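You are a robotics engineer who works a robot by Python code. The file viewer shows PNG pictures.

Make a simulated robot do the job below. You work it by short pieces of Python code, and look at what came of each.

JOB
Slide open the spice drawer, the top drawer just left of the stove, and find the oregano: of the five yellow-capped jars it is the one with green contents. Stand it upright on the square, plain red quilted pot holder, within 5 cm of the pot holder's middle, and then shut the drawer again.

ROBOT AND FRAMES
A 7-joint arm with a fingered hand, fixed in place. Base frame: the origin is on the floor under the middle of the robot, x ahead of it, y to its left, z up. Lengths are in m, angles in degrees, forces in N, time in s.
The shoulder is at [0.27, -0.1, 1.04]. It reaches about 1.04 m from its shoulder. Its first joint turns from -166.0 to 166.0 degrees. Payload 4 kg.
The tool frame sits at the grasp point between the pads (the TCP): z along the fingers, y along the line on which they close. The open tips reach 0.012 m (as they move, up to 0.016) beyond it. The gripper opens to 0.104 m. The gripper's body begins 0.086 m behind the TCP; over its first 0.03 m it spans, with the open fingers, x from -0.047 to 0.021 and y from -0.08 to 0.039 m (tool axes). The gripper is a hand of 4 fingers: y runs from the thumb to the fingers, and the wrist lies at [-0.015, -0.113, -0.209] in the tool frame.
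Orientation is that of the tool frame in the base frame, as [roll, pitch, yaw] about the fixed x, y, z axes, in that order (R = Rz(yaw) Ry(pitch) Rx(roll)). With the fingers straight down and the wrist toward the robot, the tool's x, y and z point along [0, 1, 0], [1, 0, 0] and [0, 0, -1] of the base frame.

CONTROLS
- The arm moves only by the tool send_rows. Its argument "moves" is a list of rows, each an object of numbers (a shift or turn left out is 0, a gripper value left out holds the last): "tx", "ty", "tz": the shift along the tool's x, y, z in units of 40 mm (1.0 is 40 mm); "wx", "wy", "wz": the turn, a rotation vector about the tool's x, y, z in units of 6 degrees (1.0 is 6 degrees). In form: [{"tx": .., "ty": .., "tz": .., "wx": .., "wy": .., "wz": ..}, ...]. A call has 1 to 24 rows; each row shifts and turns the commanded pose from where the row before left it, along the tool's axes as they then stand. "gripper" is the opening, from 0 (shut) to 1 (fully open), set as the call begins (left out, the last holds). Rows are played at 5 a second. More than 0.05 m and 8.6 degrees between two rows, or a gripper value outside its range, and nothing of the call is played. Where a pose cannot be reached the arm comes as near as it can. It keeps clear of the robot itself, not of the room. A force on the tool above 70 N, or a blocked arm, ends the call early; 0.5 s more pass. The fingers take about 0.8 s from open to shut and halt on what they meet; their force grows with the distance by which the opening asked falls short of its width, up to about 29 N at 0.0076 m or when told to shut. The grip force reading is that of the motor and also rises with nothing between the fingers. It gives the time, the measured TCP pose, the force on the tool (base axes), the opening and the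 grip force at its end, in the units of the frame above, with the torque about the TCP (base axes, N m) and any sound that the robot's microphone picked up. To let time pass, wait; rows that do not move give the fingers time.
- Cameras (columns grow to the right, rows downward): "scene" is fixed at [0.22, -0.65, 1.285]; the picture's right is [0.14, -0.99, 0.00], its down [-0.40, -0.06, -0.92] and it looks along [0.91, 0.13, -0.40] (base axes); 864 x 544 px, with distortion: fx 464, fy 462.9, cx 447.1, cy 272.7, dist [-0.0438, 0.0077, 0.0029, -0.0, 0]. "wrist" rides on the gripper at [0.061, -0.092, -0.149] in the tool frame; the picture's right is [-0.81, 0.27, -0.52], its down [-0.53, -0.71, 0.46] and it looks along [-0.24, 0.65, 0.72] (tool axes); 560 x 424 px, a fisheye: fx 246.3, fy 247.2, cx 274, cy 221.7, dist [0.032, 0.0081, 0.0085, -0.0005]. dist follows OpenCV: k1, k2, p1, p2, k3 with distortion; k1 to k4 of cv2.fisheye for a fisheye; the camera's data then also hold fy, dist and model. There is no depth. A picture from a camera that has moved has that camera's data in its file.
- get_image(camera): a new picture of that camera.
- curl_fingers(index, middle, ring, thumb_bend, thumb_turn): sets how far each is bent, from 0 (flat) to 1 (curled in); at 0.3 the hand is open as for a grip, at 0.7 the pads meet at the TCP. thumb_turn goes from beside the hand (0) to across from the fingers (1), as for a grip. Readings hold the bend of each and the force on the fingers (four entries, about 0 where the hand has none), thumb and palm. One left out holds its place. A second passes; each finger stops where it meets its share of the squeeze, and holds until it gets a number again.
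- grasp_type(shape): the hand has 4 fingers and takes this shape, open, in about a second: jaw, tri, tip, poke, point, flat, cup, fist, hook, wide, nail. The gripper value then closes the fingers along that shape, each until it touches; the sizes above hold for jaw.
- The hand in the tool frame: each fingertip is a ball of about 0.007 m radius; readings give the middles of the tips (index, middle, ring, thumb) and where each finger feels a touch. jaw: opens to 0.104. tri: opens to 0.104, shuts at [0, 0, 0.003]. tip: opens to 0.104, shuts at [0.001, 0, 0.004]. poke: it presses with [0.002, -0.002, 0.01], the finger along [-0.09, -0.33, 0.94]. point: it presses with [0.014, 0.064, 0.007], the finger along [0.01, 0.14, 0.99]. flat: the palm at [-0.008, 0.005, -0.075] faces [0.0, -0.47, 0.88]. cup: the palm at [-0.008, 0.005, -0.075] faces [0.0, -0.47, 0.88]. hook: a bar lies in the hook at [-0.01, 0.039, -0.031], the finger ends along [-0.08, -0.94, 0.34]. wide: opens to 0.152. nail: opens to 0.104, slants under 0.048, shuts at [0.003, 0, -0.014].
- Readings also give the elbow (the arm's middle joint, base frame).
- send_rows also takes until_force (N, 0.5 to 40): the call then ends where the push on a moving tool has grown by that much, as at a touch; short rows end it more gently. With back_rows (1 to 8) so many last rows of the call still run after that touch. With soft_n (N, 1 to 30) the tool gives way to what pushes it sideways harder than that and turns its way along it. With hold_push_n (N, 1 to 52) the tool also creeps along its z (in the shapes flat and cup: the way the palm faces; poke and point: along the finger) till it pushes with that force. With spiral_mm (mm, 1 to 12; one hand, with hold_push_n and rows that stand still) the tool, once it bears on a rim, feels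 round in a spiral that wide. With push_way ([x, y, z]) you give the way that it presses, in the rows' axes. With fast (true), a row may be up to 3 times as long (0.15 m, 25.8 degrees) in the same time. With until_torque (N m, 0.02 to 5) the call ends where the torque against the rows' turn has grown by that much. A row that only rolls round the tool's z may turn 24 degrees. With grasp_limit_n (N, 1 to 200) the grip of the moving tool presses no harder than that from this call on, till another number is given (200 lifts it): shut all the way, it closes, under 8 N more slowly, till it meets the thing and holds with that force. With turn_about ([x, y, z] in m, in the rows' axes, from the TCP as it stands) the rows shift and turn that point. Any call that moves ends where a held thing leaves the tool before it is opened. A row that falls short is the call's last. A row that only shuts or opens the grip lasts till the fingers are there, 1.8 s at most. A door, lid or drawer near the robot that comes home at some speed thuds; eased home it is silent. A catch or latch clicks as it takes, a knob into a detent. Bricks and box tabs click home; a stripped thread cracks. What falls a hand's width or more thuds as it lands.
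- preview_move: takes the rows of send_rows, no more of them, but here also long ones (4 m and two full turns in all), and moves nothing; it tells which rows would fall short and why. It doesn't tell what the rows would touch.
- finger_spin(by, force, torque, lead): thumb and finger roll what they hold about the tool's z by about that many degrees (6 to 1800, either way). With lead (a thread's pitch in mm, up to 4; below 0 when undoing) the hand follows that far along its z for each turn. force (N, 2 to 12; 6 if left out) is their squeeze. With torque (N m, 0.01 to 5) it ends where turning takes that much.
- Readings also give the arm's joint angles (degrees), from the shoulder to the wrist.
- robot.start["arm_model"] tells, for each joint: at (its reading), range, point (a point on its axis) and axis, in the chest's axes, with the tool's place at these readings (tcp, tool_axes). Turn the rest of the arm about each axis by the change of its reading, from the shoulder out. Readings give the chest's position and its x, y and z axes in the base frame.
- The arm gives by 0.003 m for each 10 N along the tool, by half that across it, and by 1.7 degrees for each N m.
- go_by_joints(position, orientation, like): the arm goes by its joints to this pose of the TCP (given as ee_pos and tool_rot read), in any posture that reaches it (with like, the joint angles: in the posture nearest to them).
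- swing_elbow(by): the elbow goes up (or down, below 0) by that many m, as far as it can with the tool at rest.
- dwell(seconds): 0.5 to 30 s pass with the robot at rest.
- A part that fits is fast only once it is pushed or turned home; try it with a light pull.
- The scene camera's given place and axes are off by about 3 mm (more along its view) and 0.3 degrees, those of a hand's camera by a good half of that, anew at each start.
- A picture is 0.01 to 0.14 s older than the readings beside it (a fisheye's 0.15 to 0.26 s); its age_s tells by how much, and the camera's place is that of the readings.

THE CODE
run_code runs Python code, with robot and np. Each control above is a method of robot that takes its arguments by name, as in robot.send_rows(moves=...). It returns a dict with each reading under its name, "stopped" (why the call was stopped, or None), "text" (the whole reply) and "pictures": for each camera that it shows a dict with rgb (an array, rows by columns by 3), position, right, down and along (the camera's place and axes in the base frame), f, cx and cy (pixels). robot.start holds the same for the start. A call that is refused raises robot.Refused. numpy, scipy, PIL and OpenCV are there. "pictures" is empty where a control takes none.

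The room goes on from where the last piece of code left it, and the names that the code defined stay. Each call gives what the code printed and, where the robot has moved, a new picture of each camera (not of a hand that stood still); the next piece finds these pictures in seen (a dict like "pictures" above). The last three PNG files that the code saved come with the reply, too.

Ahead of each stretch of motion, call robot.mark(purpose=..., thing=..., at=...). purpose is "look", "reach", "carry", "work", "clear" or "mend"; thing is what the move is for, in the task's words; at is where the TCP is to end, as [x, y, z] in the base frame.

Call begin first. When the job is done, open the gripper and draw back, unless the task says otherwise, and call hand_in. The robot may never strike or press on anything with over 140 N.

Request:
begin()

```text
The code runs in /workdir/runs/start0.
time: 0.0
ee_pos: [0.7142, -0.1867, 1.1614]
tool_rot: [-180.0, -0.1, 90.0]
wrist_force: [0.2, 0.8, -0.6]
torque: [-0.01, 0.03, -0.01]
width: 0.1033
grasp_force: 0.1
shape: jaw
bend: [0.3, 0.3, 0.3, 0.3, 0.97]
finger forces: [0.1, 0.1, 0.0, 0.0, 0.1, 0.0]
fingertips: [[0.0067, 0.0578, 0.0035], [-0.0114, 0.059, 0.0044], [-0.0279, 0.0589, 0.0006], [-0.0005, -0.0584, 0.0016]]
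joint angles: [2.1, -8.7, -13.1, 118.8, 13.1, 34.5, -24.2]
elbow: [0.2453, -0.1098, 1.4662]
chest position: [0.271, -0.001, 1.0373]
chest axes: [[1.0, 0.0, -0.0015], [0.0, 1.0, 0.0009], [0.0015, -0.0009, 1.0]]
at 0 s; pictures: scene, wrist
```

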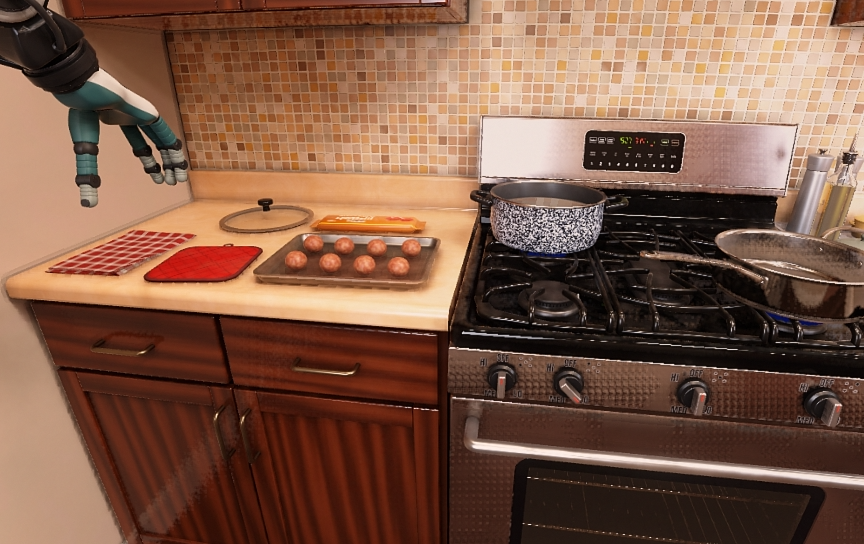

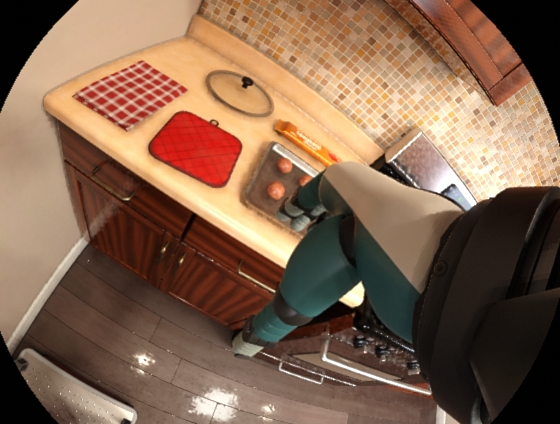

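```python
import numpy as np, cv2, pprint
from PIL import Image
S=robot.start
for k,v in S.items():
    if k not in('pictures','text'): print(k, v)
for c,p in S['pictures'].items():
    print(c,{k:(v if k!='rgb' else v.shape) for k,v in p.items()})
def crop(rgb,box,sc,name):
    x0,y0,x1,y1=box
    im=Image.fromarray(rgb).crop(box).resize((int((x1-x0)*sc),int((y1-y0)*sc)),Image.BICUBIC); im.save(name)
crop(S['pictures']['scene']['rgb'],(0,180,480,480),3,'a.png')
crop(S['pictures']['wrist']['rgb'],(30,20,400,400),3,'b.png')
```

```text
stopped None
time 0.0
ee_pos [0.7142, -0.1867, 1.1614]
tool_rot [-180.0, -0.1, 90.0]
wrist_force [0.2, 0.8, -0.6]
torque [-0.01, 0.03, -0.01]
width 0.1033
grasp_force 0.1
shape jaw
bend [0.3, 0.3, 0.3, 0.3, 0.97]
finger forces [0.1, 0.1, 0.0, 0.0, 0.1, 0.0]
fingertips [[0.0067, 0.0578, 0.0035], [-0.0114, 0.059, 0.0044], [-0.0279, 0.0589, 0.0006], [-0.0005, -0.0584, 0.0016]]
joint angles [2.1, -8.7, -13.1, 118.8, 13.1, 34.5, -24.2]
elbow [0.2453, -0.1098, 1.4662]
chest position [0.271, -0.001, 1.0373]
chest axes [[1.0, 0.0, -0.0015], [0.0, 1.0, 0.0009], [0.0015, -0.0009, 1.0]]
arm_model {'at': [2.08, -8.71, -13.12, 118.79, 13.15, 34.51, -24.19], 'range': [[-164.0, 164.0], [-84.0, 118.0], [-147.0, 147.0], [2.0, 147.0], [-164.0, 164.0], [-115.0, 115.0], [-172.0, 172.0]], 'point': [[-0.0013, -0.0992, -0.1428], [-0.0015, -0.099, 0.0012], [-0.021, -0.0982, 0.1269], [-0.0281, -0.1068, 0.4262], [0.0943, -0.1396, 0.4222], [0.3268, -0.199, 0.3339], [0.369, -0.1991, 0.2781]], 'axis': [[0.0015, -0.0009, -1.0], [0.0363, 0.9993, -0.0009], [-0.1528, 0.0064, 0.9882], [0.2596, 0.9651, 0.0339], [0.9093, -0.2325, -0.3451], [0.3268, 0.9124, 0.2463], [0.6033, -0.0008, -0.7975]], 'slides': [False, False, False, False, False, False, False], 'tcp': [0.4407, -0.1842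, 0.1249], 'tool_axes': [[0.0, 1.0, -0.0009], [1.0, 0.0, 0.0019], [0.0019, -0.0009, -1.0]]}
scene {'position': array([ 0.22 , -0.65 ,  1.285]), 'right': array([ 0.1449, -0.9894,  0.    ]), 'down': array([-0.3967, -0.0581, -0.9161]), 'along': array([ 0.9064,  0.1328, -0.401 ]), 'f': 464.0, 'cx': 447.1, 'cy': 272.7, 'fy': 462.9, 'dist': array([-0.0438,  0.0077,  0.0029, -0.    ,  0.    ]), 'model': 'radial', 'age_s': 0.035, 'rgb': (544, 864, 3)}
wrist {'position': array([ 0.6211, -0.1259,  1.309 ]), 'right': array([ 0.2743, -0.8119,  0.5153]), 'down': array([-0.7141, -0.5308, -0.4564]), 'along': array([ 0.6441, -0.2428, -0.7254]), 'f': 246.3, 'cx': 274.0, 'cy': 221.7, 'fy': 247.2, 'dist': array([ 0.032 ,  0.0081,  0.0085, -0.0005]), 'model': 'fisheye', 'age_s': 0.235, 'rgb': (424, 560, 3)}
at 0 s; pictures: a.png, b.png
```

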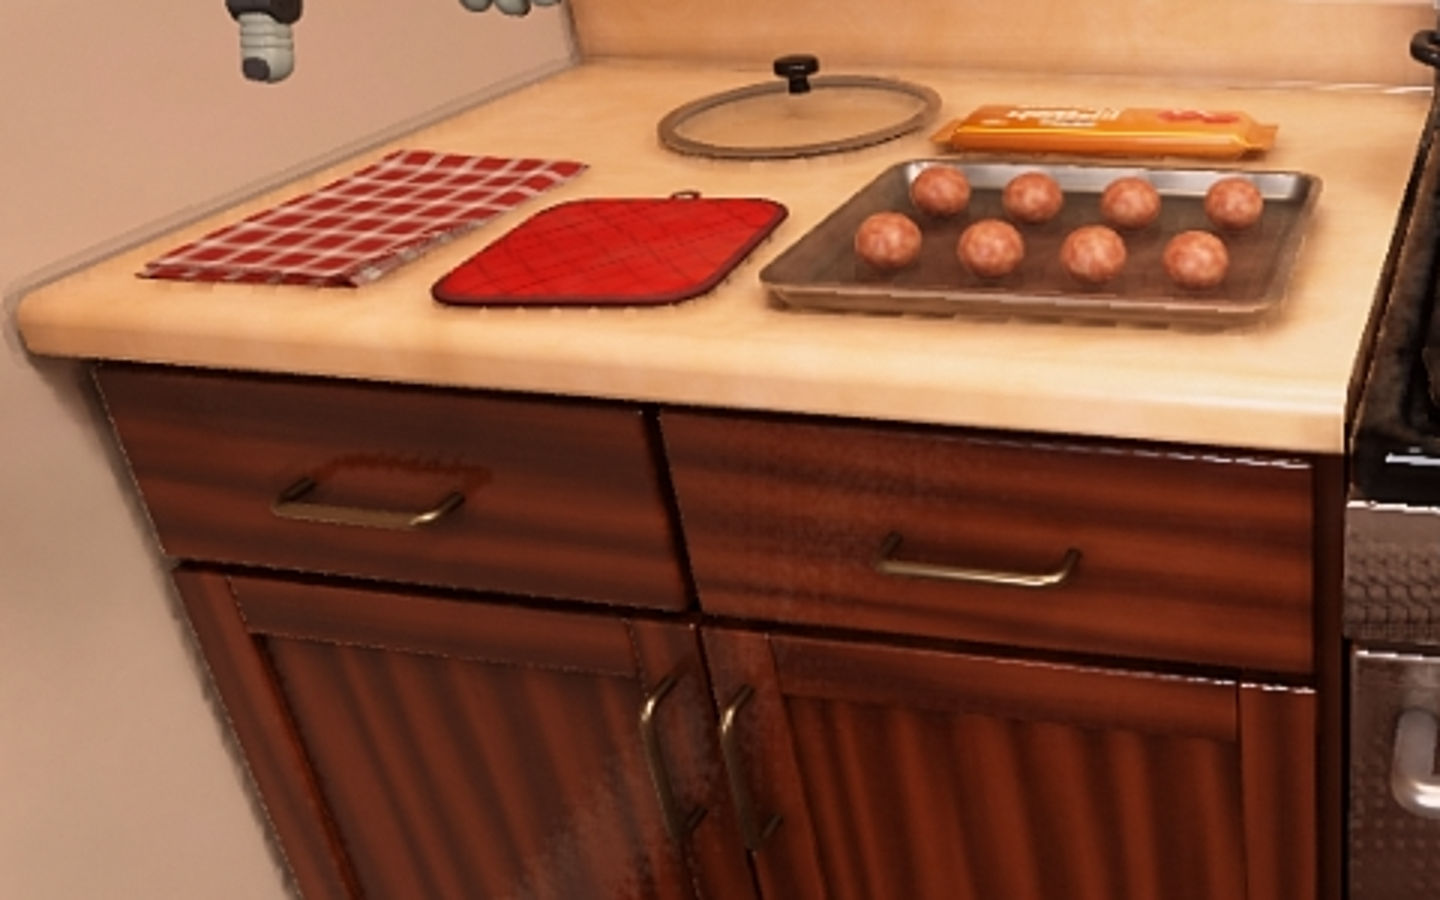

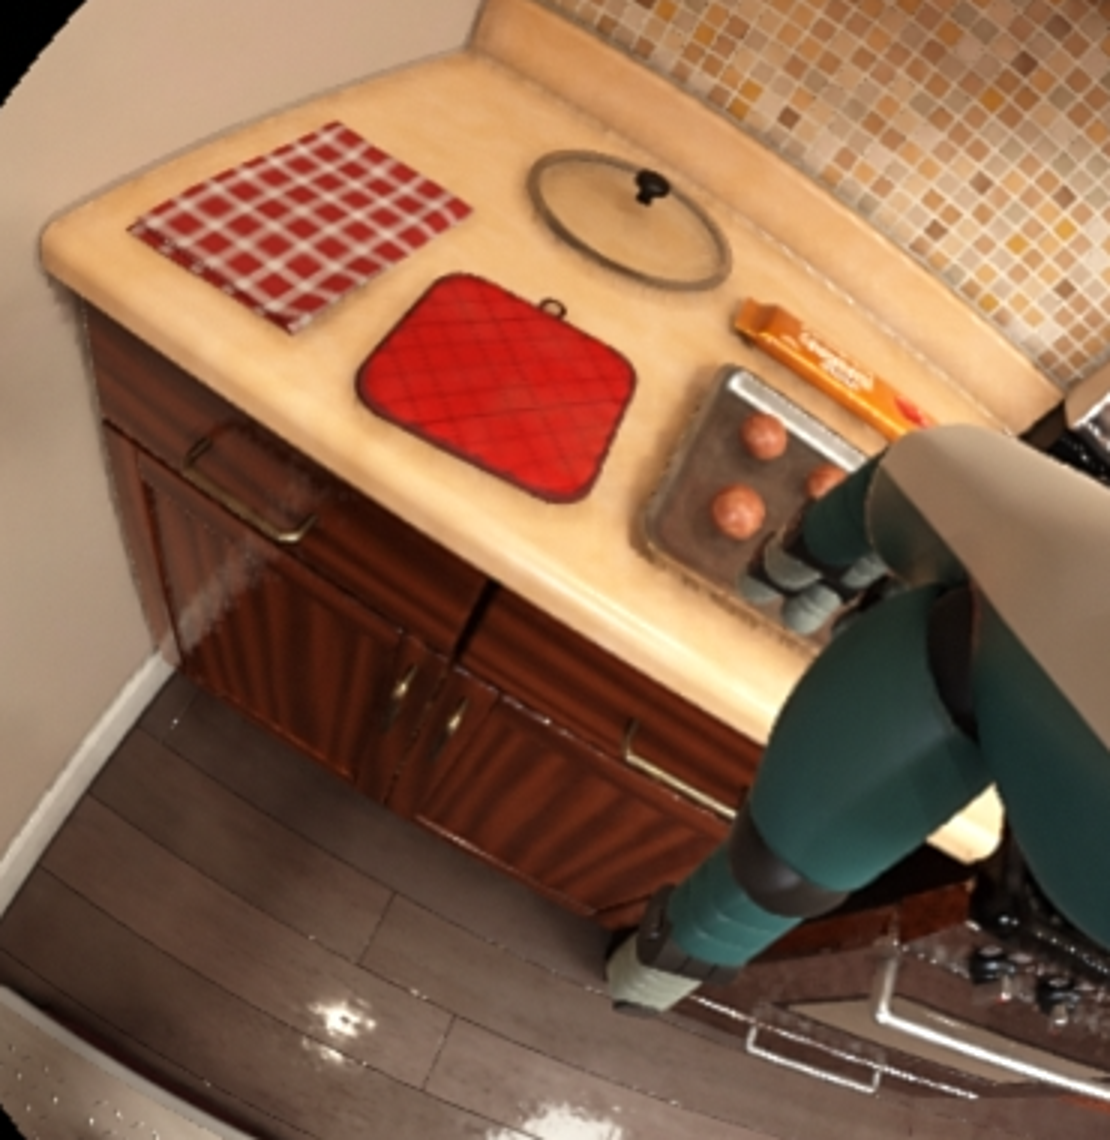

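```python
from scipy.spatial.transform import Rotation as Rot
def Kof(p): return np.array([[p['f'],0,p['cx']],[0,p.get('fy',p['f']),p['cy']],[0,0,1.]])
def Rc(p): return np.array([p['right'],p['down'],p['along']]).T
def ray(p,uv):
    pt=np.array(uv,float).reshape(1,1,2)
    if p['model']=='fisheye': n=cv2.fisheye.undistortPoints(pt,Kof(p),np.array(p['dist'],float)).ravel()
    else: n=cv2.undistortPoints(pt,Kof(p),np.array(p['dist'],float)).ravel()
    d=Rc(p)@np.array([n[0],n[1],1]); return np.array(p['position']),d/np.linalg.norm(d)
def proj(p,X):
    X=np.atleast_2d(np.array(X,float)); Y=(X-p['position'])@Rc(p)
    if p['model']=='fisheye':
        r=np.hypot(Y[:,0],Y[:,1]); th=np.arctan2(r,Y[:,2]); k=p['dist']
        td=th*(1+k[0]*th**2+k[1]*th**4+k[2]*th**6+k[3]*th**8)
        return np.c_[p['f']*td*Y[:,0]/r+p['cx'],p['fy']*td*Y[:,1]/r+p['cy']]
    return cv2.projectPoints(Y,np.zeros(3),np.zeros(3),Kof(p),np.array(p['dist'],float))[0].reshape(-1,2)
def tri(*obs):
    A=np.zeros((3,3));b=np.zeros(3)
    for p,uv in obs:
        o,d=ray(p,uv);M=np.eye(3)-np.outer(d,d);A+=M;b+=M@o
    X=np.linalg.solve(A,b)
    return X.round(4),[np.round(proj(p,X)[0]-uv,1).tolist() for p,uv in obs]
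def onpl(p,uv,ax,val):
    o,d=ray(p,uv);return (o+d*(val-o[ax])/d[ax]).round(4)
s0=S['pictures']['scene'];w0=S['pictures']['wrist']
a=lambda x,y:(x/3-0.5+0,y/3-0.5+180)
b=lambda x,y:(x/3-0.5+30,y/3-0.5+20)
for n,u,v in [('lid knob',a(796,65),b(651,183)),('loop',a(685,196),b(552,308)),('towel fl',a(138,275),b(128,231)),('towel fr',a(354,287),b(292,333)),('towel bl',a(400,151),b(338,122)),('towel br',a(588,166),b(472,210)),
 ('ball1',a(888,241),b(738,511)),('ball2',a(940,191),b(764,436)),
 ('R handle left base',a(893,540),b(634,722)),('R handle left corner',a(882,566),b(628,757)),
 ('L handle right base',a(458,497),b(313,518)),('L handle right corner',a(425,520),b(290,538)),('L handle left base',a(306,484),b(205,443)),('L handle left corner',a(277,508),b(188,470)),
 ('R drawer bl',a(703,611),b(461,664)),('L drawer bl',a(168,556),b(104,416)),('counter right front bottom',a(1343,452),b(975,862))]:
    print(n,*tri((s0,u),(w0,v)))
crop(s0['rgb'],(270,335,390,395),10,'a.png')
crop(w0['rgb'],(215,235,315,315),10,'b.png')
```

```text
lid knob [1.3443 0.0079 0.9684] [[0.2, -0.5], [-0.4, 0.3]]
loop [ 1.13   -0.0089  0.9228] [[0.6, -0.7], [-0.7, 0.4]]
towel fl [0.9476 0.2919 0.9174] [[2.3, -0.6], [-1.7, 0.2]]
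towel fr [0.9507 0.1207 0.9184] [[2.3, -1.2], [-2.0, 0.7]]
towel bl [1.1831 0.2816 0.9316] [[1.8, -1.3], [-1.7, 0.7]]
towel br [1.1912 0.1169 0.9211] [[0.8, -0.8], [-0.8, 0.4]]
ball1 [ 1.0302 -0.2243  0.9383] [[0.7, -1.1], [-1.0, 0.6]]
ball2 [ 1.1275 -0.2191  0.9386] [[0.6, -1.0], [-0.9, 0.5]]
R handle left base [ 0.9219 -0.2565  0.7754] [[1.2, -1.2], [-1.1, 0.6]]
R handle left corner [ 0.8902 -0.2636  0.7774] [[0.9, -0.9], [-0.9, 0.4]]
L handle right base [0.9214 0.0594 0.7773] [[1.6, -0.9], [-1.2, 0.4]]
L handle right corner [0.8953 0.0636 0.7754] [[1.8, -0.9], [-1.4, 0.5]]
L handle left base [0.9214 0.1797 0.7763] [[2.2, -0.9], [-1.5, 0.4]]
L handle left corner [0.8903 0.1717 0.7777] [[2.8, -1.1], [-1.9, 0.5]]
R drawer bl [ 0.9226 -0.1071  0.7011] [[1.2, -0.9], [-1.0, 0.4]]
L drawer bl [0.924  0.3262 0.6989] [[3.2, -1.0], [-1.9, 0.4]]
counter right front bottom [ 0.9009 -0.5529  0.8819] [[1.5, -2.7], [-1.8, 1.0]]
at 0 s; pictures: a.png, b.png
```

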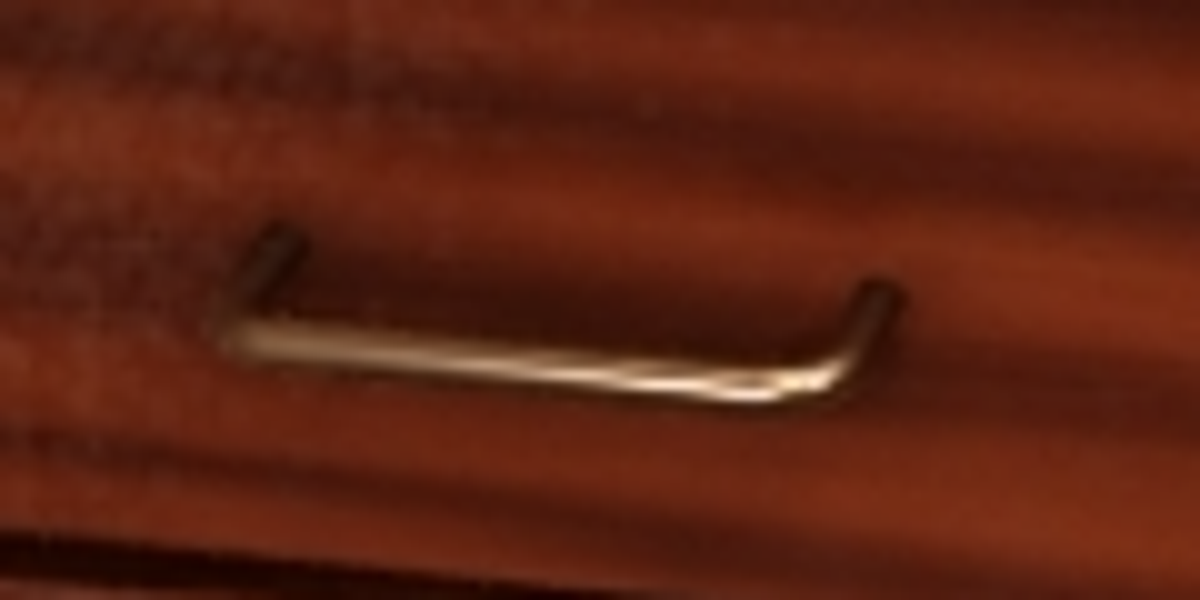

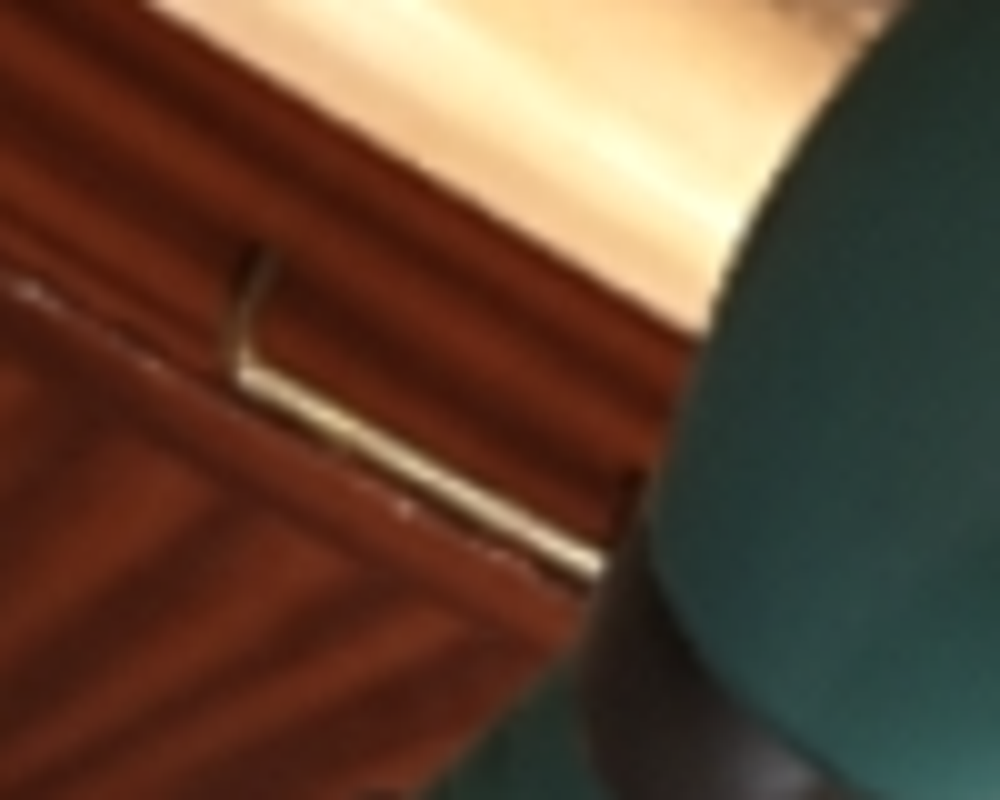

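```python
print('R base', onpl(s0,(270+88.0-.5,335+29.5-.5),0,0.922),'L base',onpl(s0,(270+28.5-.5,335+24.3-.5),0,0.922))
print('bar', onpl(s0,(270+30-.5,335+34.3-.5),2,0.776),onpl(s0,(270+75-.5,335+38.5-.5),2,0.776))
print('bar w', onpl(w0,(215+28-.5,235+39.5-.5),2,0.776),onpl(w0,(215+58-.5,235+56-.5),2,0.776))
for n,u in [('dr tl',a(660,410)),('dr tr',a(1311,465)),('dr br',a(1311,673)),('dr bl',a(703,611))]: print(n,onpl(s0,u,0,0.922))
def redmask(p):
    r=p['rgb'].astype(int); m=((r[...,0]>130)&(r[...,1]<50)&(r[...,2]<50)&(r[...,0]>3.5*r[...,1])).astype(np.uint8)
    m=cv2.morphologyEx(m,cv2.MORPH_CLOSE,np.ones((3,3),np.uint8))
    n,l,st,c=cv2.connectedComponentsWithStats(m); i=1+np.argmax(st[1:,4]); return (l==i).astype(np.uint8)
for p in (s0,w0):
    cnt=max(cv2.findContours(redmask(p),cv2.RETR_EXTERNAL,cv2.CHAIN_APPROX_NONE)[0],key=len)[:,0]
    P=np.array([onpl(p,u,2,0.925) for u in cnt]); print(cv2.minAreaRect(P[:,:2].astype(np.float32)))
def Rof(r): return Rot.from_euler('xyz',r['tool_rot'],degrees=True).as_matrix()
R0=Rof(S)
tips=np.array(S['ee_pos'])+np.array(S['fingertips'])@R0.T
print(proj(s0,tips),proj(w0,tips))
crop(s0['rgb'],(50,100,210,220),7,'a.png')
AM=S['arm_model'];CP=np.array(S['chest position']);CA=np.array(S['chest axes']).T
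def fk(q):
    T=np.eye(4);pts=[]
    for i in range(7):
        ax=np.array(AM['axis'][i]);ax=ax/np.linalg.norm(ax);pt=np.array(AM['point'][i])
        pts.append(CP+CA@(T[:3,:3]@pt+T[:3,3]))
        Ri=Rot.from_rotvec(ax*np.radians(q[i]-AM['at'][i])).as_matrix();Ti=np.eye(4);Ti[:3,:3]=Ri;Ti[:3,3]=pt-Ri@pt;T=T@Ti
    return CP+CA@(T[:3,:3]@np.array(AM['tcp'])+T[:3,3]),CA@T[:3,:3]@np.array(AM['tool_axes']).T,np.array(pts)
print(fk(AM['at']))
def Rpitch(pd,yaw=0,roll=0):
    t=np.radians(pd);z=np.array([np.cos(t),0,-np.sin(t)]);y=np.array([np.sin(t),0,np.cos(t)])
    return Rot.from_euler('z',yaw,degrees=True).as_matrix()@np.array([np.cross(y,z),y,z]).T@Rot.from_euler('z',roll,degrees=True).as_matrix()
def rows_between(poses):
    out=[]
    for (p0,Ra),(p1,Rb) in zip(poses[:-1],poses[1:]):
        t=Ra.T@(np.array(p1)-np.array(p0))/0.04;w=np.degrees(Rot.from_matrix(Ra.T@Rb).as_rotvec())/6
        out.append(dict(zip(['tx','ty','tz','wx','wy','wz'],[float(round(x,5)) for x in np.r_[t,w]])))
    return out
p0=np.array(S['ee_pos'])
for pd in (20,35,45):
    Rg=Rpitch(pd)
    ps=[(p0,R0),([0.82,-0.317,0.81],Rg),([0.89,-0.317,0.776],Rg)]+[([x,-0.317,0.776],Rg) for x in (0.8,0.7,0.65,0.6,0.55,0.5)]
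    r=robot.preview_move(moves=rows_between(ps));print(pd,r)
```

```text
R base [ 0.922  -0.3755  0.7744] L base [ 0.922  -0.2555  0.774 ]
bar [ 0.8887 -0.2741  0.776 ] [ 0.8888 -0.3618  0.776 ]
bar w [ 0.893  -0.2763  0.776 ] [ 0.8935 -0.3674  0.776 ]
dr tl [ 0.922  -0.1062  0.856 ]
dr tr [ 0.922  -0.5281  0.8529]
dr br [ 0.922  -0.5266  0.6983]
dr bl [ 0.922  -0.1043  0.6988]
((1.0248862504959106, -0.024116694927215576), (0.1759297251701355, 0.18231810629367828), 7.92487096786499)
((1.032164454460144, -0.024934157729148865), (0.1778206080198288, 0.1794513761997223), 8.138931274414062)
[[161.5054968  177.19589609]
 [174.12276668 177.92806778]
 [184.39309824 175.37643952]
 [ 94.88467348 197.82520618]] [[282.34066607 210.37220665]
 [297.9299594  220.70312934]
 [314.15862868 228.39553095]
 [246.41444127 341.03774343]]
(array([ 0.71188735, -0.18531241,  1.16137317]), array([[-1.35000000e-06,  1.00000285e+00,  4.00000000e-04],
       [ 1.00000081e+00, -1.71000000e-06,  0.00000000e+00],
       [ 0.00000000e+00,  4.00000000e-04, -1.00000366e+00]]), array([[ 0.2694858 , -0.10007148,  0.89441267],
       [ 0.2695018 , -0.10000108,  1.03841315],
       [ 0.25019035, -0.09931421,  1.16414312],
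       [ 0.2435393 , -0.10818358,  1.46344603],
       [ 0.3659333 , -0.14097998,  1.45923291],
       [ 0.59830085, -0.20030051,  1.3705307 ],
       [ 0.64041715, -0.20035029,  1.31466731]]))
20 {'stopped': None, 'text': 'would fall short: row 3, 4, 5, 6, 7, 8 (row 3: joint 2, 3 at its end (1 is at the shoulder); short by 0.012 m and 0.0 degrees; another posture of the arm reaches the last pose)\nfingertips at the last pose, as now bent (base frame): [[0.521, -0.31, 0.831], [0.522, -0.327, 0.832], [0.519, -0.344, 0.833], [0.48, -0.316, 0.721]]', 'would fall short': 'row 3, 4, 5, 6, 7, 8 (row 3: joint 2, 3 at its end (1 is at the shoulder); short by 0.012 m and 0.0 degrees; another posture of the arm reaches the last pose)', 'fingertips at the last pose, as now bent (base frame)': [[0.521, -0.31, 0.831], [0.522, -0.327, 0.832], [0.519, -0.344, 0.833], [0.48, -0.316, 0.721]], 'pictures': {}}
35 {'stopped': None, 'text': 'would fall short: row 8 (row 8: joint 2, 3 at its end (1 is at the shoulder); short by 0.04 m and 0.0 degrees; another posture of the arm reaches the last pose)\nfingertips at the last pose, as now bent (base frame): [[0.534, -0.31, 0.823], [0.536, -0.327, 0.824], [0.532, -0.344, 0.826], [0.466, -0.316, 0.728]]', 'would fall short': 'row 8 (row 8: joint 2, 3 at its end (1 is at the shoulder); short by 0.04 m and 0.0 degrees; another posture of the arm reaches the last pose)', 'fingertips at the last pose, as now bent (base frame)': [[0.534, -0.31, 0.823], [0.536, -0.327, 0.824], [0.532, -0.344, 0.826], [0.466, -0.316, 0.728]], 'pictures': {}}
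45 {'stopped': None, 'text': "would fall short: row 7, 8 (row 7: the arm would meet the robot's body; short by 0.022 m and 0.0 degrees; no clear posture reaches the last pose from here; it does with the tool turned by [7.0, 11.0, 7.0] degrees about the base axes)\nfingertips at the last pose, as now bent (base frame): [[0.542, -0.31, 0.816], [0.543, -0.327, 0.816], [0.54, -0.344, 0.819], [0.458, -0.316, 0.734]]", 'would fall short': "row 7, 8 (row 7: the arm would meet the robot's body; short by 0.022 m and 0.0 degrees; no clear posture reaches the last pose from here; it does with the tool turned by [7.0, 11.0, 7.0] degrees about the base axes)", 'fingertips at the last pose, as now bent (base frame)': [[0.542, -0.31, 0.816], [0.543, -0.327, 0.816], [0.54, -0.344, 0.819], [0.458, -0.316, 0.734]], 'pictures': {}}
at 0 s; pictures: scene, wrist, a.png
```

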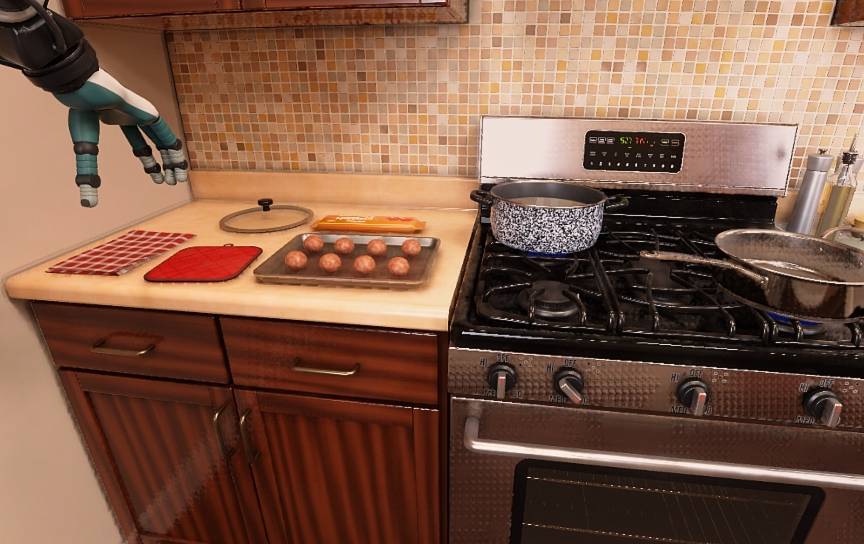

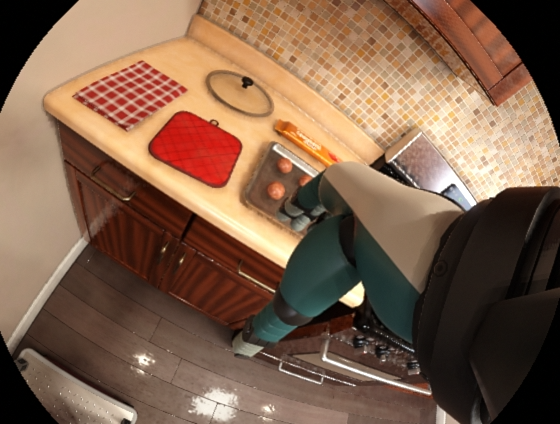

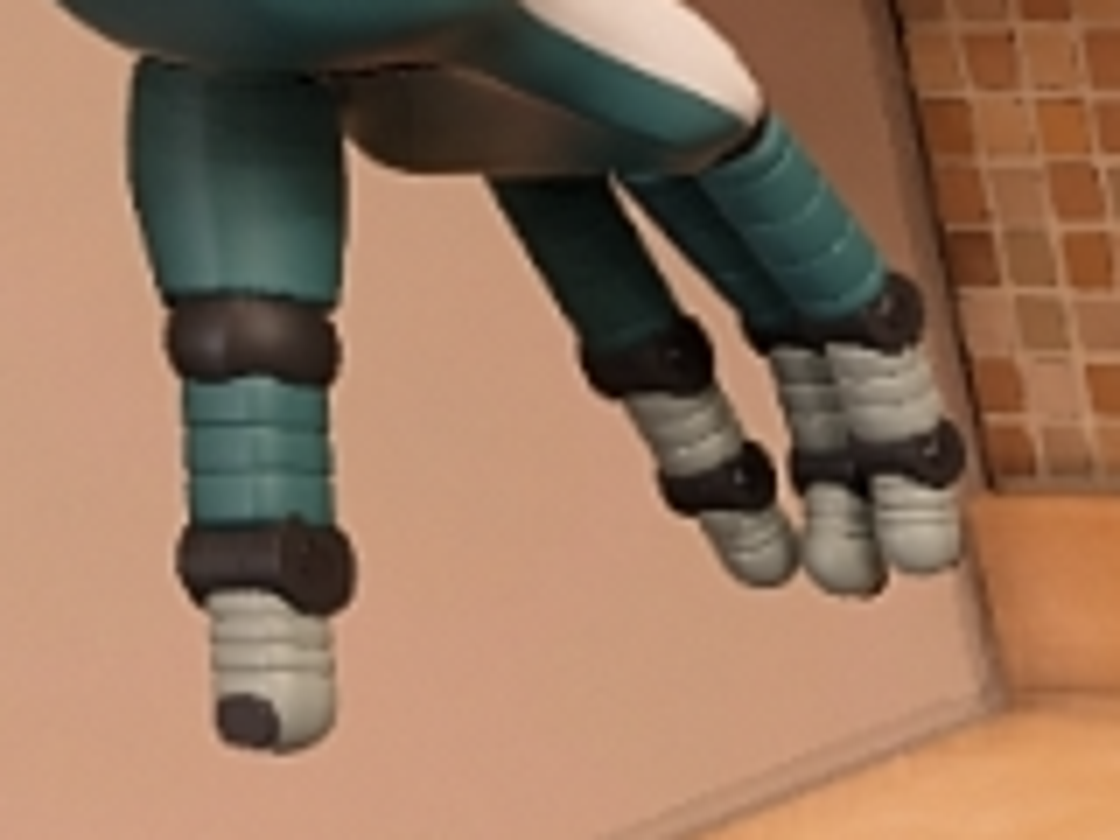

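```python
from scipy.optimize import least_squares
lo=np.array([r[0] for r in AM['range']]);hi=np.array([r[1] for r in AM['range']])
def ik(p,R,q0,w=0.0004):
    def f(q):
        P,Q,_=fk(q);return np.r_[(P-p)*10,Rot.from_matrix(Q@R.T).as_rotvec()*3,(q-q0)*w]
    s=least_squares(f,np.clip(q0,lo+1e-3,hi-1e-3),bounds=(lo,hi));return s.x,np.linalg.norm(s.fun[:6])
def interp(pa,Ra,pb,Rb,n):
    rv=Rot.from_matrix(Ra.T@Rb).as_rotvec();pa=np.array(pa,float);pb=np.array(pb,float)
    return [(pa+(pb-pa)*s,Ra@Rot.from_rotvec(rv*s).as_matrix()) for s in np.linspace(0,1,n+1)[1:]]
np.set_printoptions(suppress=True,precision=4,linewidth=160)
for pd in (35,45,55):
    Rg=Rpitch(pd);q=np.array(AM['at'])
    for p,R in interp(p0,R0,[0.82,-0.317,0.83],Rg,6): q,e=ik(p,R,q)
    print('pitch',pd)
    for x in (0.89,0.8,0.7,0.65,0.6,0.55):
        q,e=ik(np.array([x,-0.317,0.776]),Rg,q);print(x,q.round(0),round(e,3),'elbow',fk(q)[2][3].round(2),'wrist',fk(q)[2][5].round(2))
for pd in (35,40,45,50,55):
    Rg=Rpitch(pd)
    ps=[(p0,R0),([0.83,-0.317,0.83],Rg),([0.89,-0.317,0.776],Rg)]+[([x,-0.317,0.776],Rg) for x in (0.8,0.7,0.65,0.62,0.6,0.58,0.56,0.54)]
    r=robot.preview_move(moves=rows_between(ps));print(pd,r['text'].split('\n')[0])
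```

```text
pitch 35
0.89 [  16.   67.  -17.  114.  158.   98. -166.] 0.0 elbow [ 0.66 -0.22  1.17] wrist [ 0.65 -0.33  0.8 ]
0.8 [  19.   68.  -20.  125.  154.  111. -169.] 0.0 elbow [ 0.65 -0.24  1.16] wrist [ 0.56 -0.33  0.8 ]
0.7 [  25.   67.  -23.  134.  143.  115. -172.] 0.343 elbow [ 0.63 -0.28  1.17] wrist [ 0.48 -0.34  0.83]
0.65 [  28.   66.  -26.  138.  137.  115. -172.] 0.592 elbow [ 0.62 -0.3   1.18] wrist [ 0.45 -0.35  0.85]
0.6 [  32.   65.  -29.  140.  129.  115. -172.] 0.834 elbow [ 0.6  -0.33  1.19] wrist [ 0.41 -0.37  0.86]
0.55 [  37.   64.  -32.  141.  120.  115. -172.] 1.063 elbow [ 0.57 -0.36  1.19] wrist [ 0.37 -0.38  0.87]
pitch 45
0.89 [  14.   62.  -19.  116.  156.   86. -163.] 0.0 elbow [ 0.65 -0.21  1.2 ] wrist [ 0.66 -0.33  0.84]
0.8 [  17.   63.  -22.  127.  151.   98. -167.] 0.0 elbow [ 0.64 -0.23  1.2 ] wrist [ 0.57 -0.33  0.84]
0.7 [  21.   67.  -27.  138.  144.  114. -172.] 0.0 elbow [ 0.64 -0.26  1.17] wrist [ 0.47 -0.33  0.84]
0.65 [  22.   66.  -31.  142.  139.  115. -172.] 0.227 elbow [ 0.63 -0.27  1.18] wrist [ 0.44 -0.34  0.86]
0.6 [  25.   66.  -35.  144.  132.  115. -172.] 0.485 elbow [ 0.62 -0.29  1.18] wrist [ 0.41 -0.35  0.88]
0.55 [  29.   65.  -39.  146.  124.  115. -172.] 0.737 elbow [ 0.61 -0.32  1.19] wrist [ 0.37 -0.36  0.89]
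pitch 55
0.89 [  12.   58.  -21.  116.  152.   73. -159.] 0.0 elbow [ 0.64 -0.19  1.23] wrist [ 0.68 -0.33  0.88]
0.8 [  15.   57.  -23.  128.  148.   84. -164.] 0.0 elbow [ 0.63 -0.21  1.24] wrist [ 0.59 -0.33  0.88]
0.7 [  20.   59.  -27.  140.  141.   98. -171.] 0.0 elbow [ 0.62 -0.25  1.23] wrist [ 0.49 -0.33  0.88]
0.65 [  20.   64.  -34.  144.  138.  108. -172.] 0.0 elbow [ 0.63 -0.25  1.2 ] wrist [ 0.44 -0.33  0.88]
0.6 [  20.   68.  -40.  147.  133.  115. -172.] 0.128 elbow [ 0.64 -0.26  1.17] wrist [ 0.4  -0.34  0.89]
0.55 [  24.   68.  -44.  147.  124.  115. -172.] 0.411 elbow [ 0.63 -0.29  1.17] wrist [ 0.37 -0.36  0.9 ]
35 would fall short: row 10 (row 10: joint 2, 3 at its end (1 is at the shoulder); short by 0.021 m and 0.0 degrees; another posture of the arm reaches the last pose)
40 every row is in reach
45 would fall short: row 9, 10 (row 9: the arm would meet the robot's body; short by 0.013 m and 0.0 degrees; no clear posture reaches the last pose from here; it does with the tool turned by [7.0, 11.0, 7.0] degrees about the base axes)
50 would fall short: row 8, 9, 10 (row 8: joint 4 at its end (1 is at the shoulder); short by 0.018 m and 0.0 degrees; no clear posture reaches the last pose from here; it does with the tool turned by [8.0, 11.0, 7.0] degrees about the base axes)
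55 would fall short: row 7, 8, 9, 10 (row 7: joint 4, 6, 7 at its end (1 is at the shoulder); short by 0.018 m and 0.0 degrees; no clear posture reaches the last pose from here; it does with the tool turned by [9.0, 11.0, 6.0] degrees about the base axes)
at 0 s; pictures: scene, wrist
```

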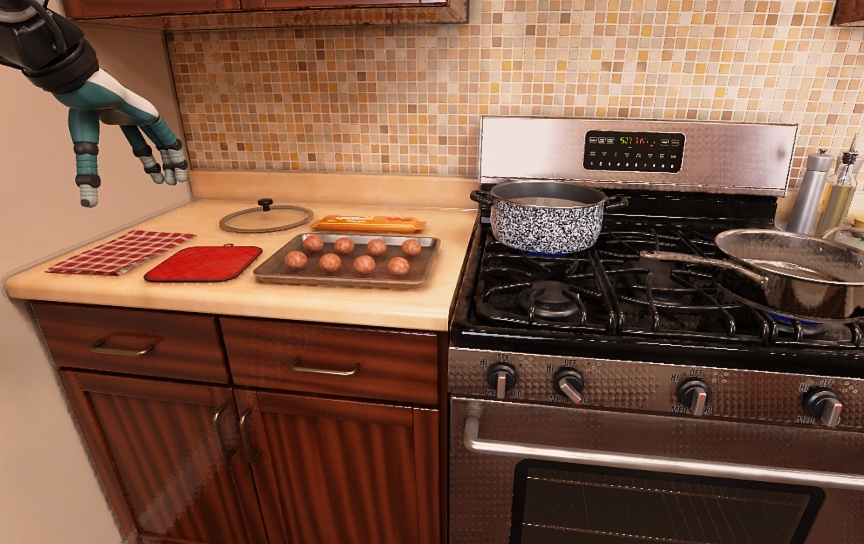

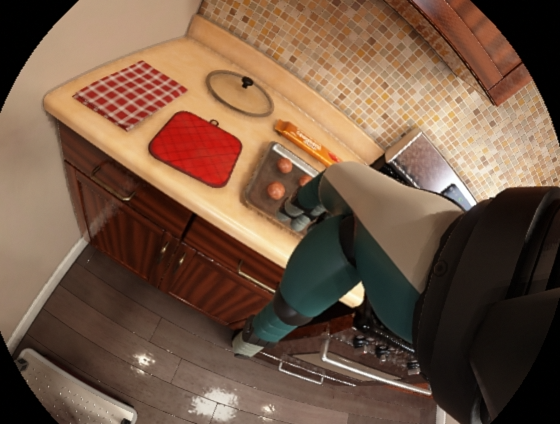

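```python
AX=np.array(AM['axis']);AX/=np.linalg.norm(AX,axis=1)[:,None];PT=np.array(AM['point'])
def rod(a,t):
    K=np.array([[0,-a[2],a[1]],[a[2],0,-a[0]],[-a[1],a[0],0]]);return np.eye(3)+np.sin(t)*K+(1-np.cos(t))*K@K
def fkj(q):
    R=np.eye(3);t=np.zeros(3);pts=[];axs=[]
    for i in range(7):
        pts.append(R@PT[i]+t);axs.append(R@AX[i]);Ri=rod(AX[i],np.radians(q[i]-AM['at'][i]));t=t+R@(PT[i]-Ri@PT[i]);R=R@Ri
    pts=np.array(pts)@CA.T+CP;axs=np.array(axs)@CA.T
    P=CP+CA@(R@np.array(AM['tcp'])+t);Q=CA@R@np.array(AM['tool_axes']).T
    return P,Q,pts,np.r_[np.cross(axs,P-pts).T,axs.T]
def ikf(p,R,q,fix=None,it=40):
    q=np.array(q,float)
    for _ in range(it):
        P,Q,pts,J=fkj(q);e=np.r_[p-P,Rot.from_matrix(R@Q.T).as_rotvec()]
        if np.linalg.norm(e)<1e-4: return q,True
        if fix is not None: J=J.copy();J[:,fix]=0
        dq=np.degrees(J.T@np.linalg.solve(J@J.T+1e-4*np.eye(6),e));m=np.abs(dq).max();q+=dq*min(1,20/m)
    return q,False
def Rgrip(pd,ry): return Rpitch(pd)@Rot.from_euler('y',ry,degrees=True).as_matrix()
def manifold(p,R):
    out=[]
    for sgn in (1,-1):
        q=np.array([25,65,-25,130,-30,-100,10.])
        for q3 in np.arange(-25,sgn*150,sgn*12.5):
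            q[2]=q3;q,ok=ikf(p,R,q,fix=2)
            if not ok: break
            out.append((q.copy(),fkj(q)[2][3]))
    out.sort(key=lambda o:o[0][2]);return out
for pd,ry in ((40,0),(40,15),(45,20)):
    for x in (0.89,0.7,0.58):
        print('pd',pd,'ry',ry,'x',x)
        for q,el in manifold(np.array([x,-0.317,0.776]),Rgrip(pd,ry))[::2]:
            print('  ',q.round(0),el.round(2),'OK' if np.all((q>lo)&(q<hi)) else '')
```

```text
pd 40 ry 0 x 0.89
   [  -6.  165. -138.  115.   43.  -56.  138.] [ 0.41 -0.11  0.64] 
   [ -24.  156. -112.  115.   42.  -64.  128.] [ 0.45 -0.06  0.66] 
   [-31. 132. -88. 115.  34. -81. 105.] [0.56 0.03 0.75] 
   [-21.  96. -62. 115.  12. -97.  68.] [0.67 0.01 0.97] OK
   [ -2.  73. -38. 115. -11. -98.  34.] [ 0.69 -0.11  1.13] OK
   [  9.  67. -25. 115. -19. -94.  22.] [ 0.67 -0.18  1.17] OK
   [ 31.  63.   0. 115. -31. -85.   1.] [ 0.61 -0.3   1.2 ] OK
   [ 53.  67.  25. 115. -39. -72. -17.] [ 0.53 -0.41  1.17] OK
   [ 73.  83.  50. 115. -43. -53. -41.] [ 0.42 -0.5   1.07] OK
   [ 89. 113.  75. 115. -26. -29. -90.] [ 0.31 -0.48  0.86] OK
   [  91.  147.  100.  115.   27.  -29. -171.] [ 0.3  -0.34  0.69] 
   [  77.  162.  125.  115.   39.  -39. -197.] [ 0.34 -0.24  0.64] 
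pd 40 ry 0 x 0.7
   [ -23.  117.  -62.  137.   35. -120.   91.] [0.63 0.01 0.83] 
   [   9.   77.  -38.  137.  -21. -128.   24.] [ 0.68 -0.19  1.1 ] 
   [  23.   69.  -25.  137.  -35. -120.    6.] [ 0.64 -0.27  1.15] 
   [  50.   64.    0.  137.  -51. -100.  -16.] [ 0.53 -0.4   1.19] OK
   [ 77.  69.  25. 137. -58. -77. -32.] [ 0.38 -0.49  1.15] OK
   [105.  91.  50. 137. -56. -44. -56.] [ 0.19 -0.52  1.  ] OK
pd 40 ry 0 x 0.58
   [   5.  103.  -50.  144.   10. -154.   58.] [ 0.67 -0.17  0.92] 
   [  41.   74.  -25.  144.  -62. -127.  -17.] [ 0.57 -0.39  1.12] 
   [  57.   69.  -12.  144.  -69. -111.  -25.] [ 0.49 -0.45  1.16] OK
   [ 87.  69.  12. 144. -75. -82. -34.] [ 0.3  -0.51  1.16] OK
   [118.  84.  38. 144. -78. -46. -44.] [ 0.09 -0.49  1.05] OK
pd 40 ry 15 x 0.89
   [   1.  160. -138.  108.   57.  -68.  135.] [ 0.44 -0.13  0.65] 
   [ -15.  150. -112.  108.   51.  -79.  127.] [ 0.5  -0.08  0.68] 
   [-21. 127. -88. 108.  35. -97. 108.] [ 0.6  -0.02  0.78] 
   [ -12.   96.  -62.  108.    4. -109.   73.] [ 0.69 -0.04  0.98] OK
   [   5.   75.  -38.  108.  -25. -104.   42.] [ 0.68 -0.16  1.12] OK
   [ 15.  69. -25. 108. -34. -98.  31.] [ 0.66 -0.22  1.16] OK
   [ 36.  65.   0. 108. -48. -83.  15.] [ 0.59 -0.33  1.18] OK
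   [ 57.  69.  25. 108. -58. -66.   2.] [ 0.51 -0.43  1.16] OK
   [ 76.  83.  50. 108. -66. -42. -14.] [ 0.4  -0.5   1.06] OK
   [ 90. 111.  75. 108. -49. -11. -55.] [ 0.31 -0.49  0.88] OK
   [  92.  141.  100.  108.   65.  -24. -193.] [ 0.3  -0.38  0.71] 
   [  79.  156.  125.  108.   66.  -41. -207.] [ 0.34 -0.28  0.66] 
pd 40 ry 15 x 0.7
   [ -23.  138.  -75.  129.   54. -115.  121.] [ 0.54 -0.03  0.72] 
   [   3.   88.  -50.  129.  -19. -137.   46.] [ 0.69 -0.16  1.03] 
   [  29.   69.  -25.  129.  -53. -116.   11.] [ 0.62 -0.31  1.16] 
   [  42.   65.  -12.  129.  -61. -105.    3.] [ 0.56 -0.37  1.18] OK
   [ 67.  65.  12. 129. -71. -82.  -7.] [ 0.43 -0.46  1.18] OK
   [ 92.  76.  38. 129. -78. -53. -16.] [ 0.28 -0.52  1.11] OK
   [118. 108.  62. 129. -77.  -9. -34.] [ 0.11 -0.47  0.89] OK
pd 40 ry 15 x 0.58
   [  -3.  122.  -62.  137.   49. -151.  110.] [ 0.62 -0.12  0.8 ] 
   [  31.   79.  -38.  137.  -67. -135.   -0.] [ 0.62 -0.34  1.09] 
   [  46.   71.  -25.  137.  -76. -118.   -7.] [ 0.55 -0.41  1.14] 
   [ 73.  65.   0. 137. -85. -90. -12.] [ 0.39 -0.48  1.18] OK
   [101.  71.  25. 137. -92. -61. -13.] [ 0.21 -0.51  1.14] OK
   [ 130.   94.   50.  137. -115.  -21.    2.] [ 0.02 -0.44  0.98] OK
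pd 45 ry 20 x 0.89
   [   3.  157. -138.  106.   55.  -76.  140.] [ 0.46 -0.14  0.66] 
   [ -12.  146. -112.  106.   47.  -88.  130.] [ 0.52 -0.08  0.7 ] 
   [ -18.  122.  -88.  106.   27. -104.  109.] [ 0.62 -0.03  0.81] 
   [ -10.   93.  -62.  106.   -6. -110.   74.] [ 0.69 -0.06  1.  ] OK
   [   7.   73.  -38.  106.  -33. -100.   46.] [ 0.68 -0.17  1.13] OK
   [ 17.  67. -25. 106. -42. -93.  37.] [ 0.65 -0.23  1.17] OK
   [ 37.  63.   0. 106. -54. -78.  23.] [ 0.59 -0.34  1.19] OK
   [ 57.  67.  25. 106. -64. -60.  11.] [ 0.5  -0.43  1.17] OK
   [ 75.  81.  50. 106. -71. -36.  -2.] [ 0.41 -0.5   1.08] OK
   [ 89. 107.  75. 106. -50.  -6. -46.] [ 0.32 -0.5   0.9 ] OK
   [  90.  136.  100.  106.   73.  -27. -191.] [ 0.31 -0.4   0.74] 
   [  79.  152.  125.  106.   69.  -46. -202.] [ 0.34 -0.31  0.67] 
pd 45 ry 20 x 0.7
   [  14.  176. -138.  128.   72.  -82.  147.] [ 0.32 -0.14  0.62] 
   [  -9.  174. -112.  128.   70.  -86.  145.] [ 0.34 -0.13  0.62] 
   [ -22.  153.  -88.  128.   61. -106.  136.] [ 0.46 -0.07  0.66] 
   [  -5.  101.  -62.  128.   -1. -140.   74.] [ 0.68 -0.1   0.94] 
   [  18.   73.  -38.  128.  -50. -121.   26.] [ 0.66 -0.25  1.13] 
   [  30.   66.  -25.  128.  -59. -109.   16.] [ 0.61 -0.32  1.18] OK
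   [ 55.  61.   0. 128. -70. -87.   6.] [ 0.5  -0.42  1.21] OK
   [ 79.  66.  25. 128. -77. -63.  -2.] [ 0.36 -0.49  1.18] OK
   [103.  84.  50. 128. -85. -31.  -8.] [ 0.21 -0.52  1.06] OK
   [125. 126.  75. 128. -93.  21. -19.] [ 0.11 -0.4   0.78] 
   [ 128.  169.  100.  128. -104.   68.  -29.] [ 0.24 -0.2   0.62] 
   [ 107.  176.  125.  128. -106.   76.  -31.] [ 0.28 -0.16  0.62] 
pd 45 ry 20 x 0.58
   [   5.  110.  -62.  136.    7. -160.   78.] [ 0.66 -0.17  0.87] 
   [  33.   75.  -38.  136.  -72. -127.    4.] [ 0.61 -0.35  1.12] 
   [  46.   67.  -25.  136.  -79. -111.   -0.] [ 0.54 -0.41  1.17] OK
   [ 73.  62.   0. 136. -87. -85.  -4.] [ 0.39 -0.48  1.2 ] OK
   [ 99.  67.  25. 136. -94. -58.  -3.] [ 0.22 -0.5   1.17] OK
   [ 126.   88.   50.  136. -118.  -22.   12.] [ 0.05 -0.46  1.03] OK
at 0 s; pictures: none, as the robot has not moved
```

```python
Rg=Rgrip(40,10)
pre=np.array([0.805,-0.318,0.815])
qpre,ok=ikf(pre,Rg,[42,60,5,120,-50,-80,0],fix=2);print(qpre,ok)
hand=np.array([[0.006,0.074,0.005],[-0.035,0.074,0.005],[0,-0.068,0.01],[0,0.074,-0.03],[0,0.04,-0.086],[0.061,-0.092,-0.149]])
qa=np.array(AM['at'])
for s in np.linspace(0,1,11):
    P,Q,pts,_=fkj(qa+(qpre-qa)*s);H=P+hand@Q.T;i=H[:,0].argmax();print(round(s,1),P.round(3),'front pt',H[i].round(3),'minz',H[:,2].min().round(3),'elbow',pts[3].round(2))
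# counter front edge
for u,v in [(a(1343,452),b(975,862))]: print(tri((s0,u),(w0,v)))
print(onpl(s0,a(700,405),2,0.877),onpl(s0,a(1343,452),2,0.877),onpl(s0,a(700,405),0,0.897))
print(Rot.from_matrix(Rg).as_euler('xyz',degrees=True))
```

```text
[ 45.8128  57.1776   5.     124.4326 -50.7712 -85.1393   2.5971] True
0.0 [ 0.712 -0.185  1.161] front pt [ 0.786 -0.22   1.156] minz 1.151 elbow [ 0.24 -0.11  1.46]
0.1 [ 0.751 -0.238  1.123] front pt [ 0.825 -0.238  1.121] minz 1.11 elbow [ 0.29 -0.11  1.46]
0.2 [ 0.782 -0.286  1.086] front pt [ 0.857 -0.288  1.088] minz 1.069 elbow [ 0.34 -0.12  1.46]
0.3 [ 0.808 -0.324  1.047] front pt [ 0.883 -0.326  1.053] minz 1.026 elbow [ 0.38 -0.14  1.45]
0.4 [ 0.829 -0.353  1.007] front pt [ 0.902 -0.352  1.018] minz 0.982 elbow [ 0.43 -0.16  1.43]
0.5 [ 0.843 -0.37   0.964] front pt [ 0.916 -0.365  0.98 ] minz 0.935 elbow [ 0.46 -0.19  1.41]
0.6 [ 0.851 -0.376  0.922] front pt [ 0.921 -0.366  0.943] minz 0.888 elbow [ 0.49 -0.22  1.38]
0.7 [ 0.85  -0.37   0.882] front pt [ 0.918 -0.357  0.911] minz 0.843 elbow [ 0.51 -0.26  1.35]
0.8 [ 0.842 -0.357  0.849] front pt [ 0.907 -0.383  0.893] minz 0.803 elbow [ 0.53 -0.29  1.32]
0.9 [ 0.827 -0.338  0.826] front pt [ 0.888 -0.366  0.873] minz 0.773 elbow [ 0.54 -0.33  1.28]
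1.0 [ 0.805 -0.318  0.815] front pt [ 0.861 -0.352  0.865] minz 0.757 elbow [ 0.54 -0.37  1.23]
(array([ 0.9009, -0.5529,  0.8819]), [[1.5, -2.7], [-1.8, 1.0]])
[ 0.8971 -0.1537  0.877 ] [ 0.8995 -0.5506  0.877 ] [ 0.897  -0.1538  0.8771]
[129.5687  -6.4086  97.6926]
at 0 s; pictures: none, as the robot has not moved
```

```python
def clear(H):
    dx=np.maximum(0.897-H[:,0],0);dz=np.maximum(H[:,2]-0.92,0);return np.hypot(dx,dz).min()
for pre,pd in (([0.76,-0.315,0.85],42),([0.75,-0.315,0.84],45),([0.76,-0.315,0.87],48),([0.74,-0.315,0.85],45),([0.77,-0.315,0.87],50)):
  for q3 in (-10,5):
    R=Rgrip(pd,10);qp,ok=ikf(np.array(pre),R,[42,60,q3,120,-50,-80,0],fix=2)
    c=[]
    for s in np.linspace(0,1,41):
        P,Q,pts,_=fkj(qa+(qp-qa)*s);c.append(clear(P+hand@Q.T))
    print(pre,pd,qp.round(0),round(min(c),3))
```

```text
[0.76, -0.315, 0.85] 42 [ 36.  51. -10. 132. -51. -93.   9.] 0.022
[0.76, -0.315, 0.85] 42 [ 50.  50.   5. 132. -54. -84.   2.] 0.021
[0.75, -0.315, 0.84] 45 [ 37.  50. -10. 133. -52. -91.   9.] 0.025
[0.75, -0.315, 0.84] 45 [ 51.  50.   5. 133. -55. -81.   2.] 0.028
[0.76, -0.315, 0.87] 48 [ 36.  44. -10. 134. -52. -83.  14.] 0.038
[0.76, -0.315, 0.87] 48 [ 49.  44.   5. 134. -54. -75.   8.] 0.036
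[0.74, -0.315, 0.85] 45 [ 38.  49. -10. 135. -53. -90.   9.] 0.035
[0.74, -0.315, 0.85] 45 [ 52.  48.   5. 135. -56. -81.   2.] 0.037
[0.77, -0.315, 0.87] 50 [ 34.  43. -10. 133. -51. -80.  16.] 0.034
[0.77, -0.315, 0.87] 50 [ 48.  43.   5. 133. -53. -72.  10.] 0.032
at 0 s; pictures: none, as the robot has not moved
```

```python
pre=np.array([0.75,-0.315,0.885]);R=Rgrip(52,10)
qp,ok=ikf(pre,R,[42,45,3,130,-50,-75,0],fix=2)
c=min(clear((lambda o:o[0]+hand@o[1].T)(fkj(qa+(qp-qa)*s))) for s in np.linspace(0,1,41));print(qp,c)
def show(r):
    print(r['text'])
if c>0.045:
    robot.mark(purpose='reach',thing='spice drawer handle',at=[0.895,-0.318,0.772])
    r=robot.go_by_joints(position=pre.tolist(),orientation=Rot.from_matrix(R).as_euler('xyz',degrees=True).tolist(),like=qp.tolist());show(r)
```

```text
[ 47.6715  38.6258   3.     135.2255 -54.8632 -70.4299  12.2337] 0.05272625891061364
time: 3.6
ee_pos: [0.7486, -0.3151, 0.8844]
tool_rot: [141.6, -7.8, 96.1]
wrist_force: [-0.1, 0.6, 1.2]
torque: [0.0, 0.03, 0.02]
width: 0.1041
grasp_force: 0.0
shape: jaw
bend: [0.3, 0.3, 0.3, 0.3, 0.97]
finger forces: [0.0, 0.0, 0.0, 0.0, 0.0, 0.1]
fingertips: [[0.0067, 0.0578, 0.0035], [-0.0114, 0.059, 0.0044], [-0.0279, 0.0589, 0.0006], [-0.0005, -0.0584, 0.0016]]
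joint angles: [48.7, 38.6, 4.1, 135.7, -54.7, -70.2, 11.4]
elbow: [0.4638, -0.3203, 1.3464]
chest position: [0.2719, -0.0014, 1.0392]
chest axes: [[1.0, 0.0, -0.0016], [0.0, 1.0, 0.0017], [0.0016, -0.0017, 1.0]]
at 4 s; pictures: scene, wrist
```

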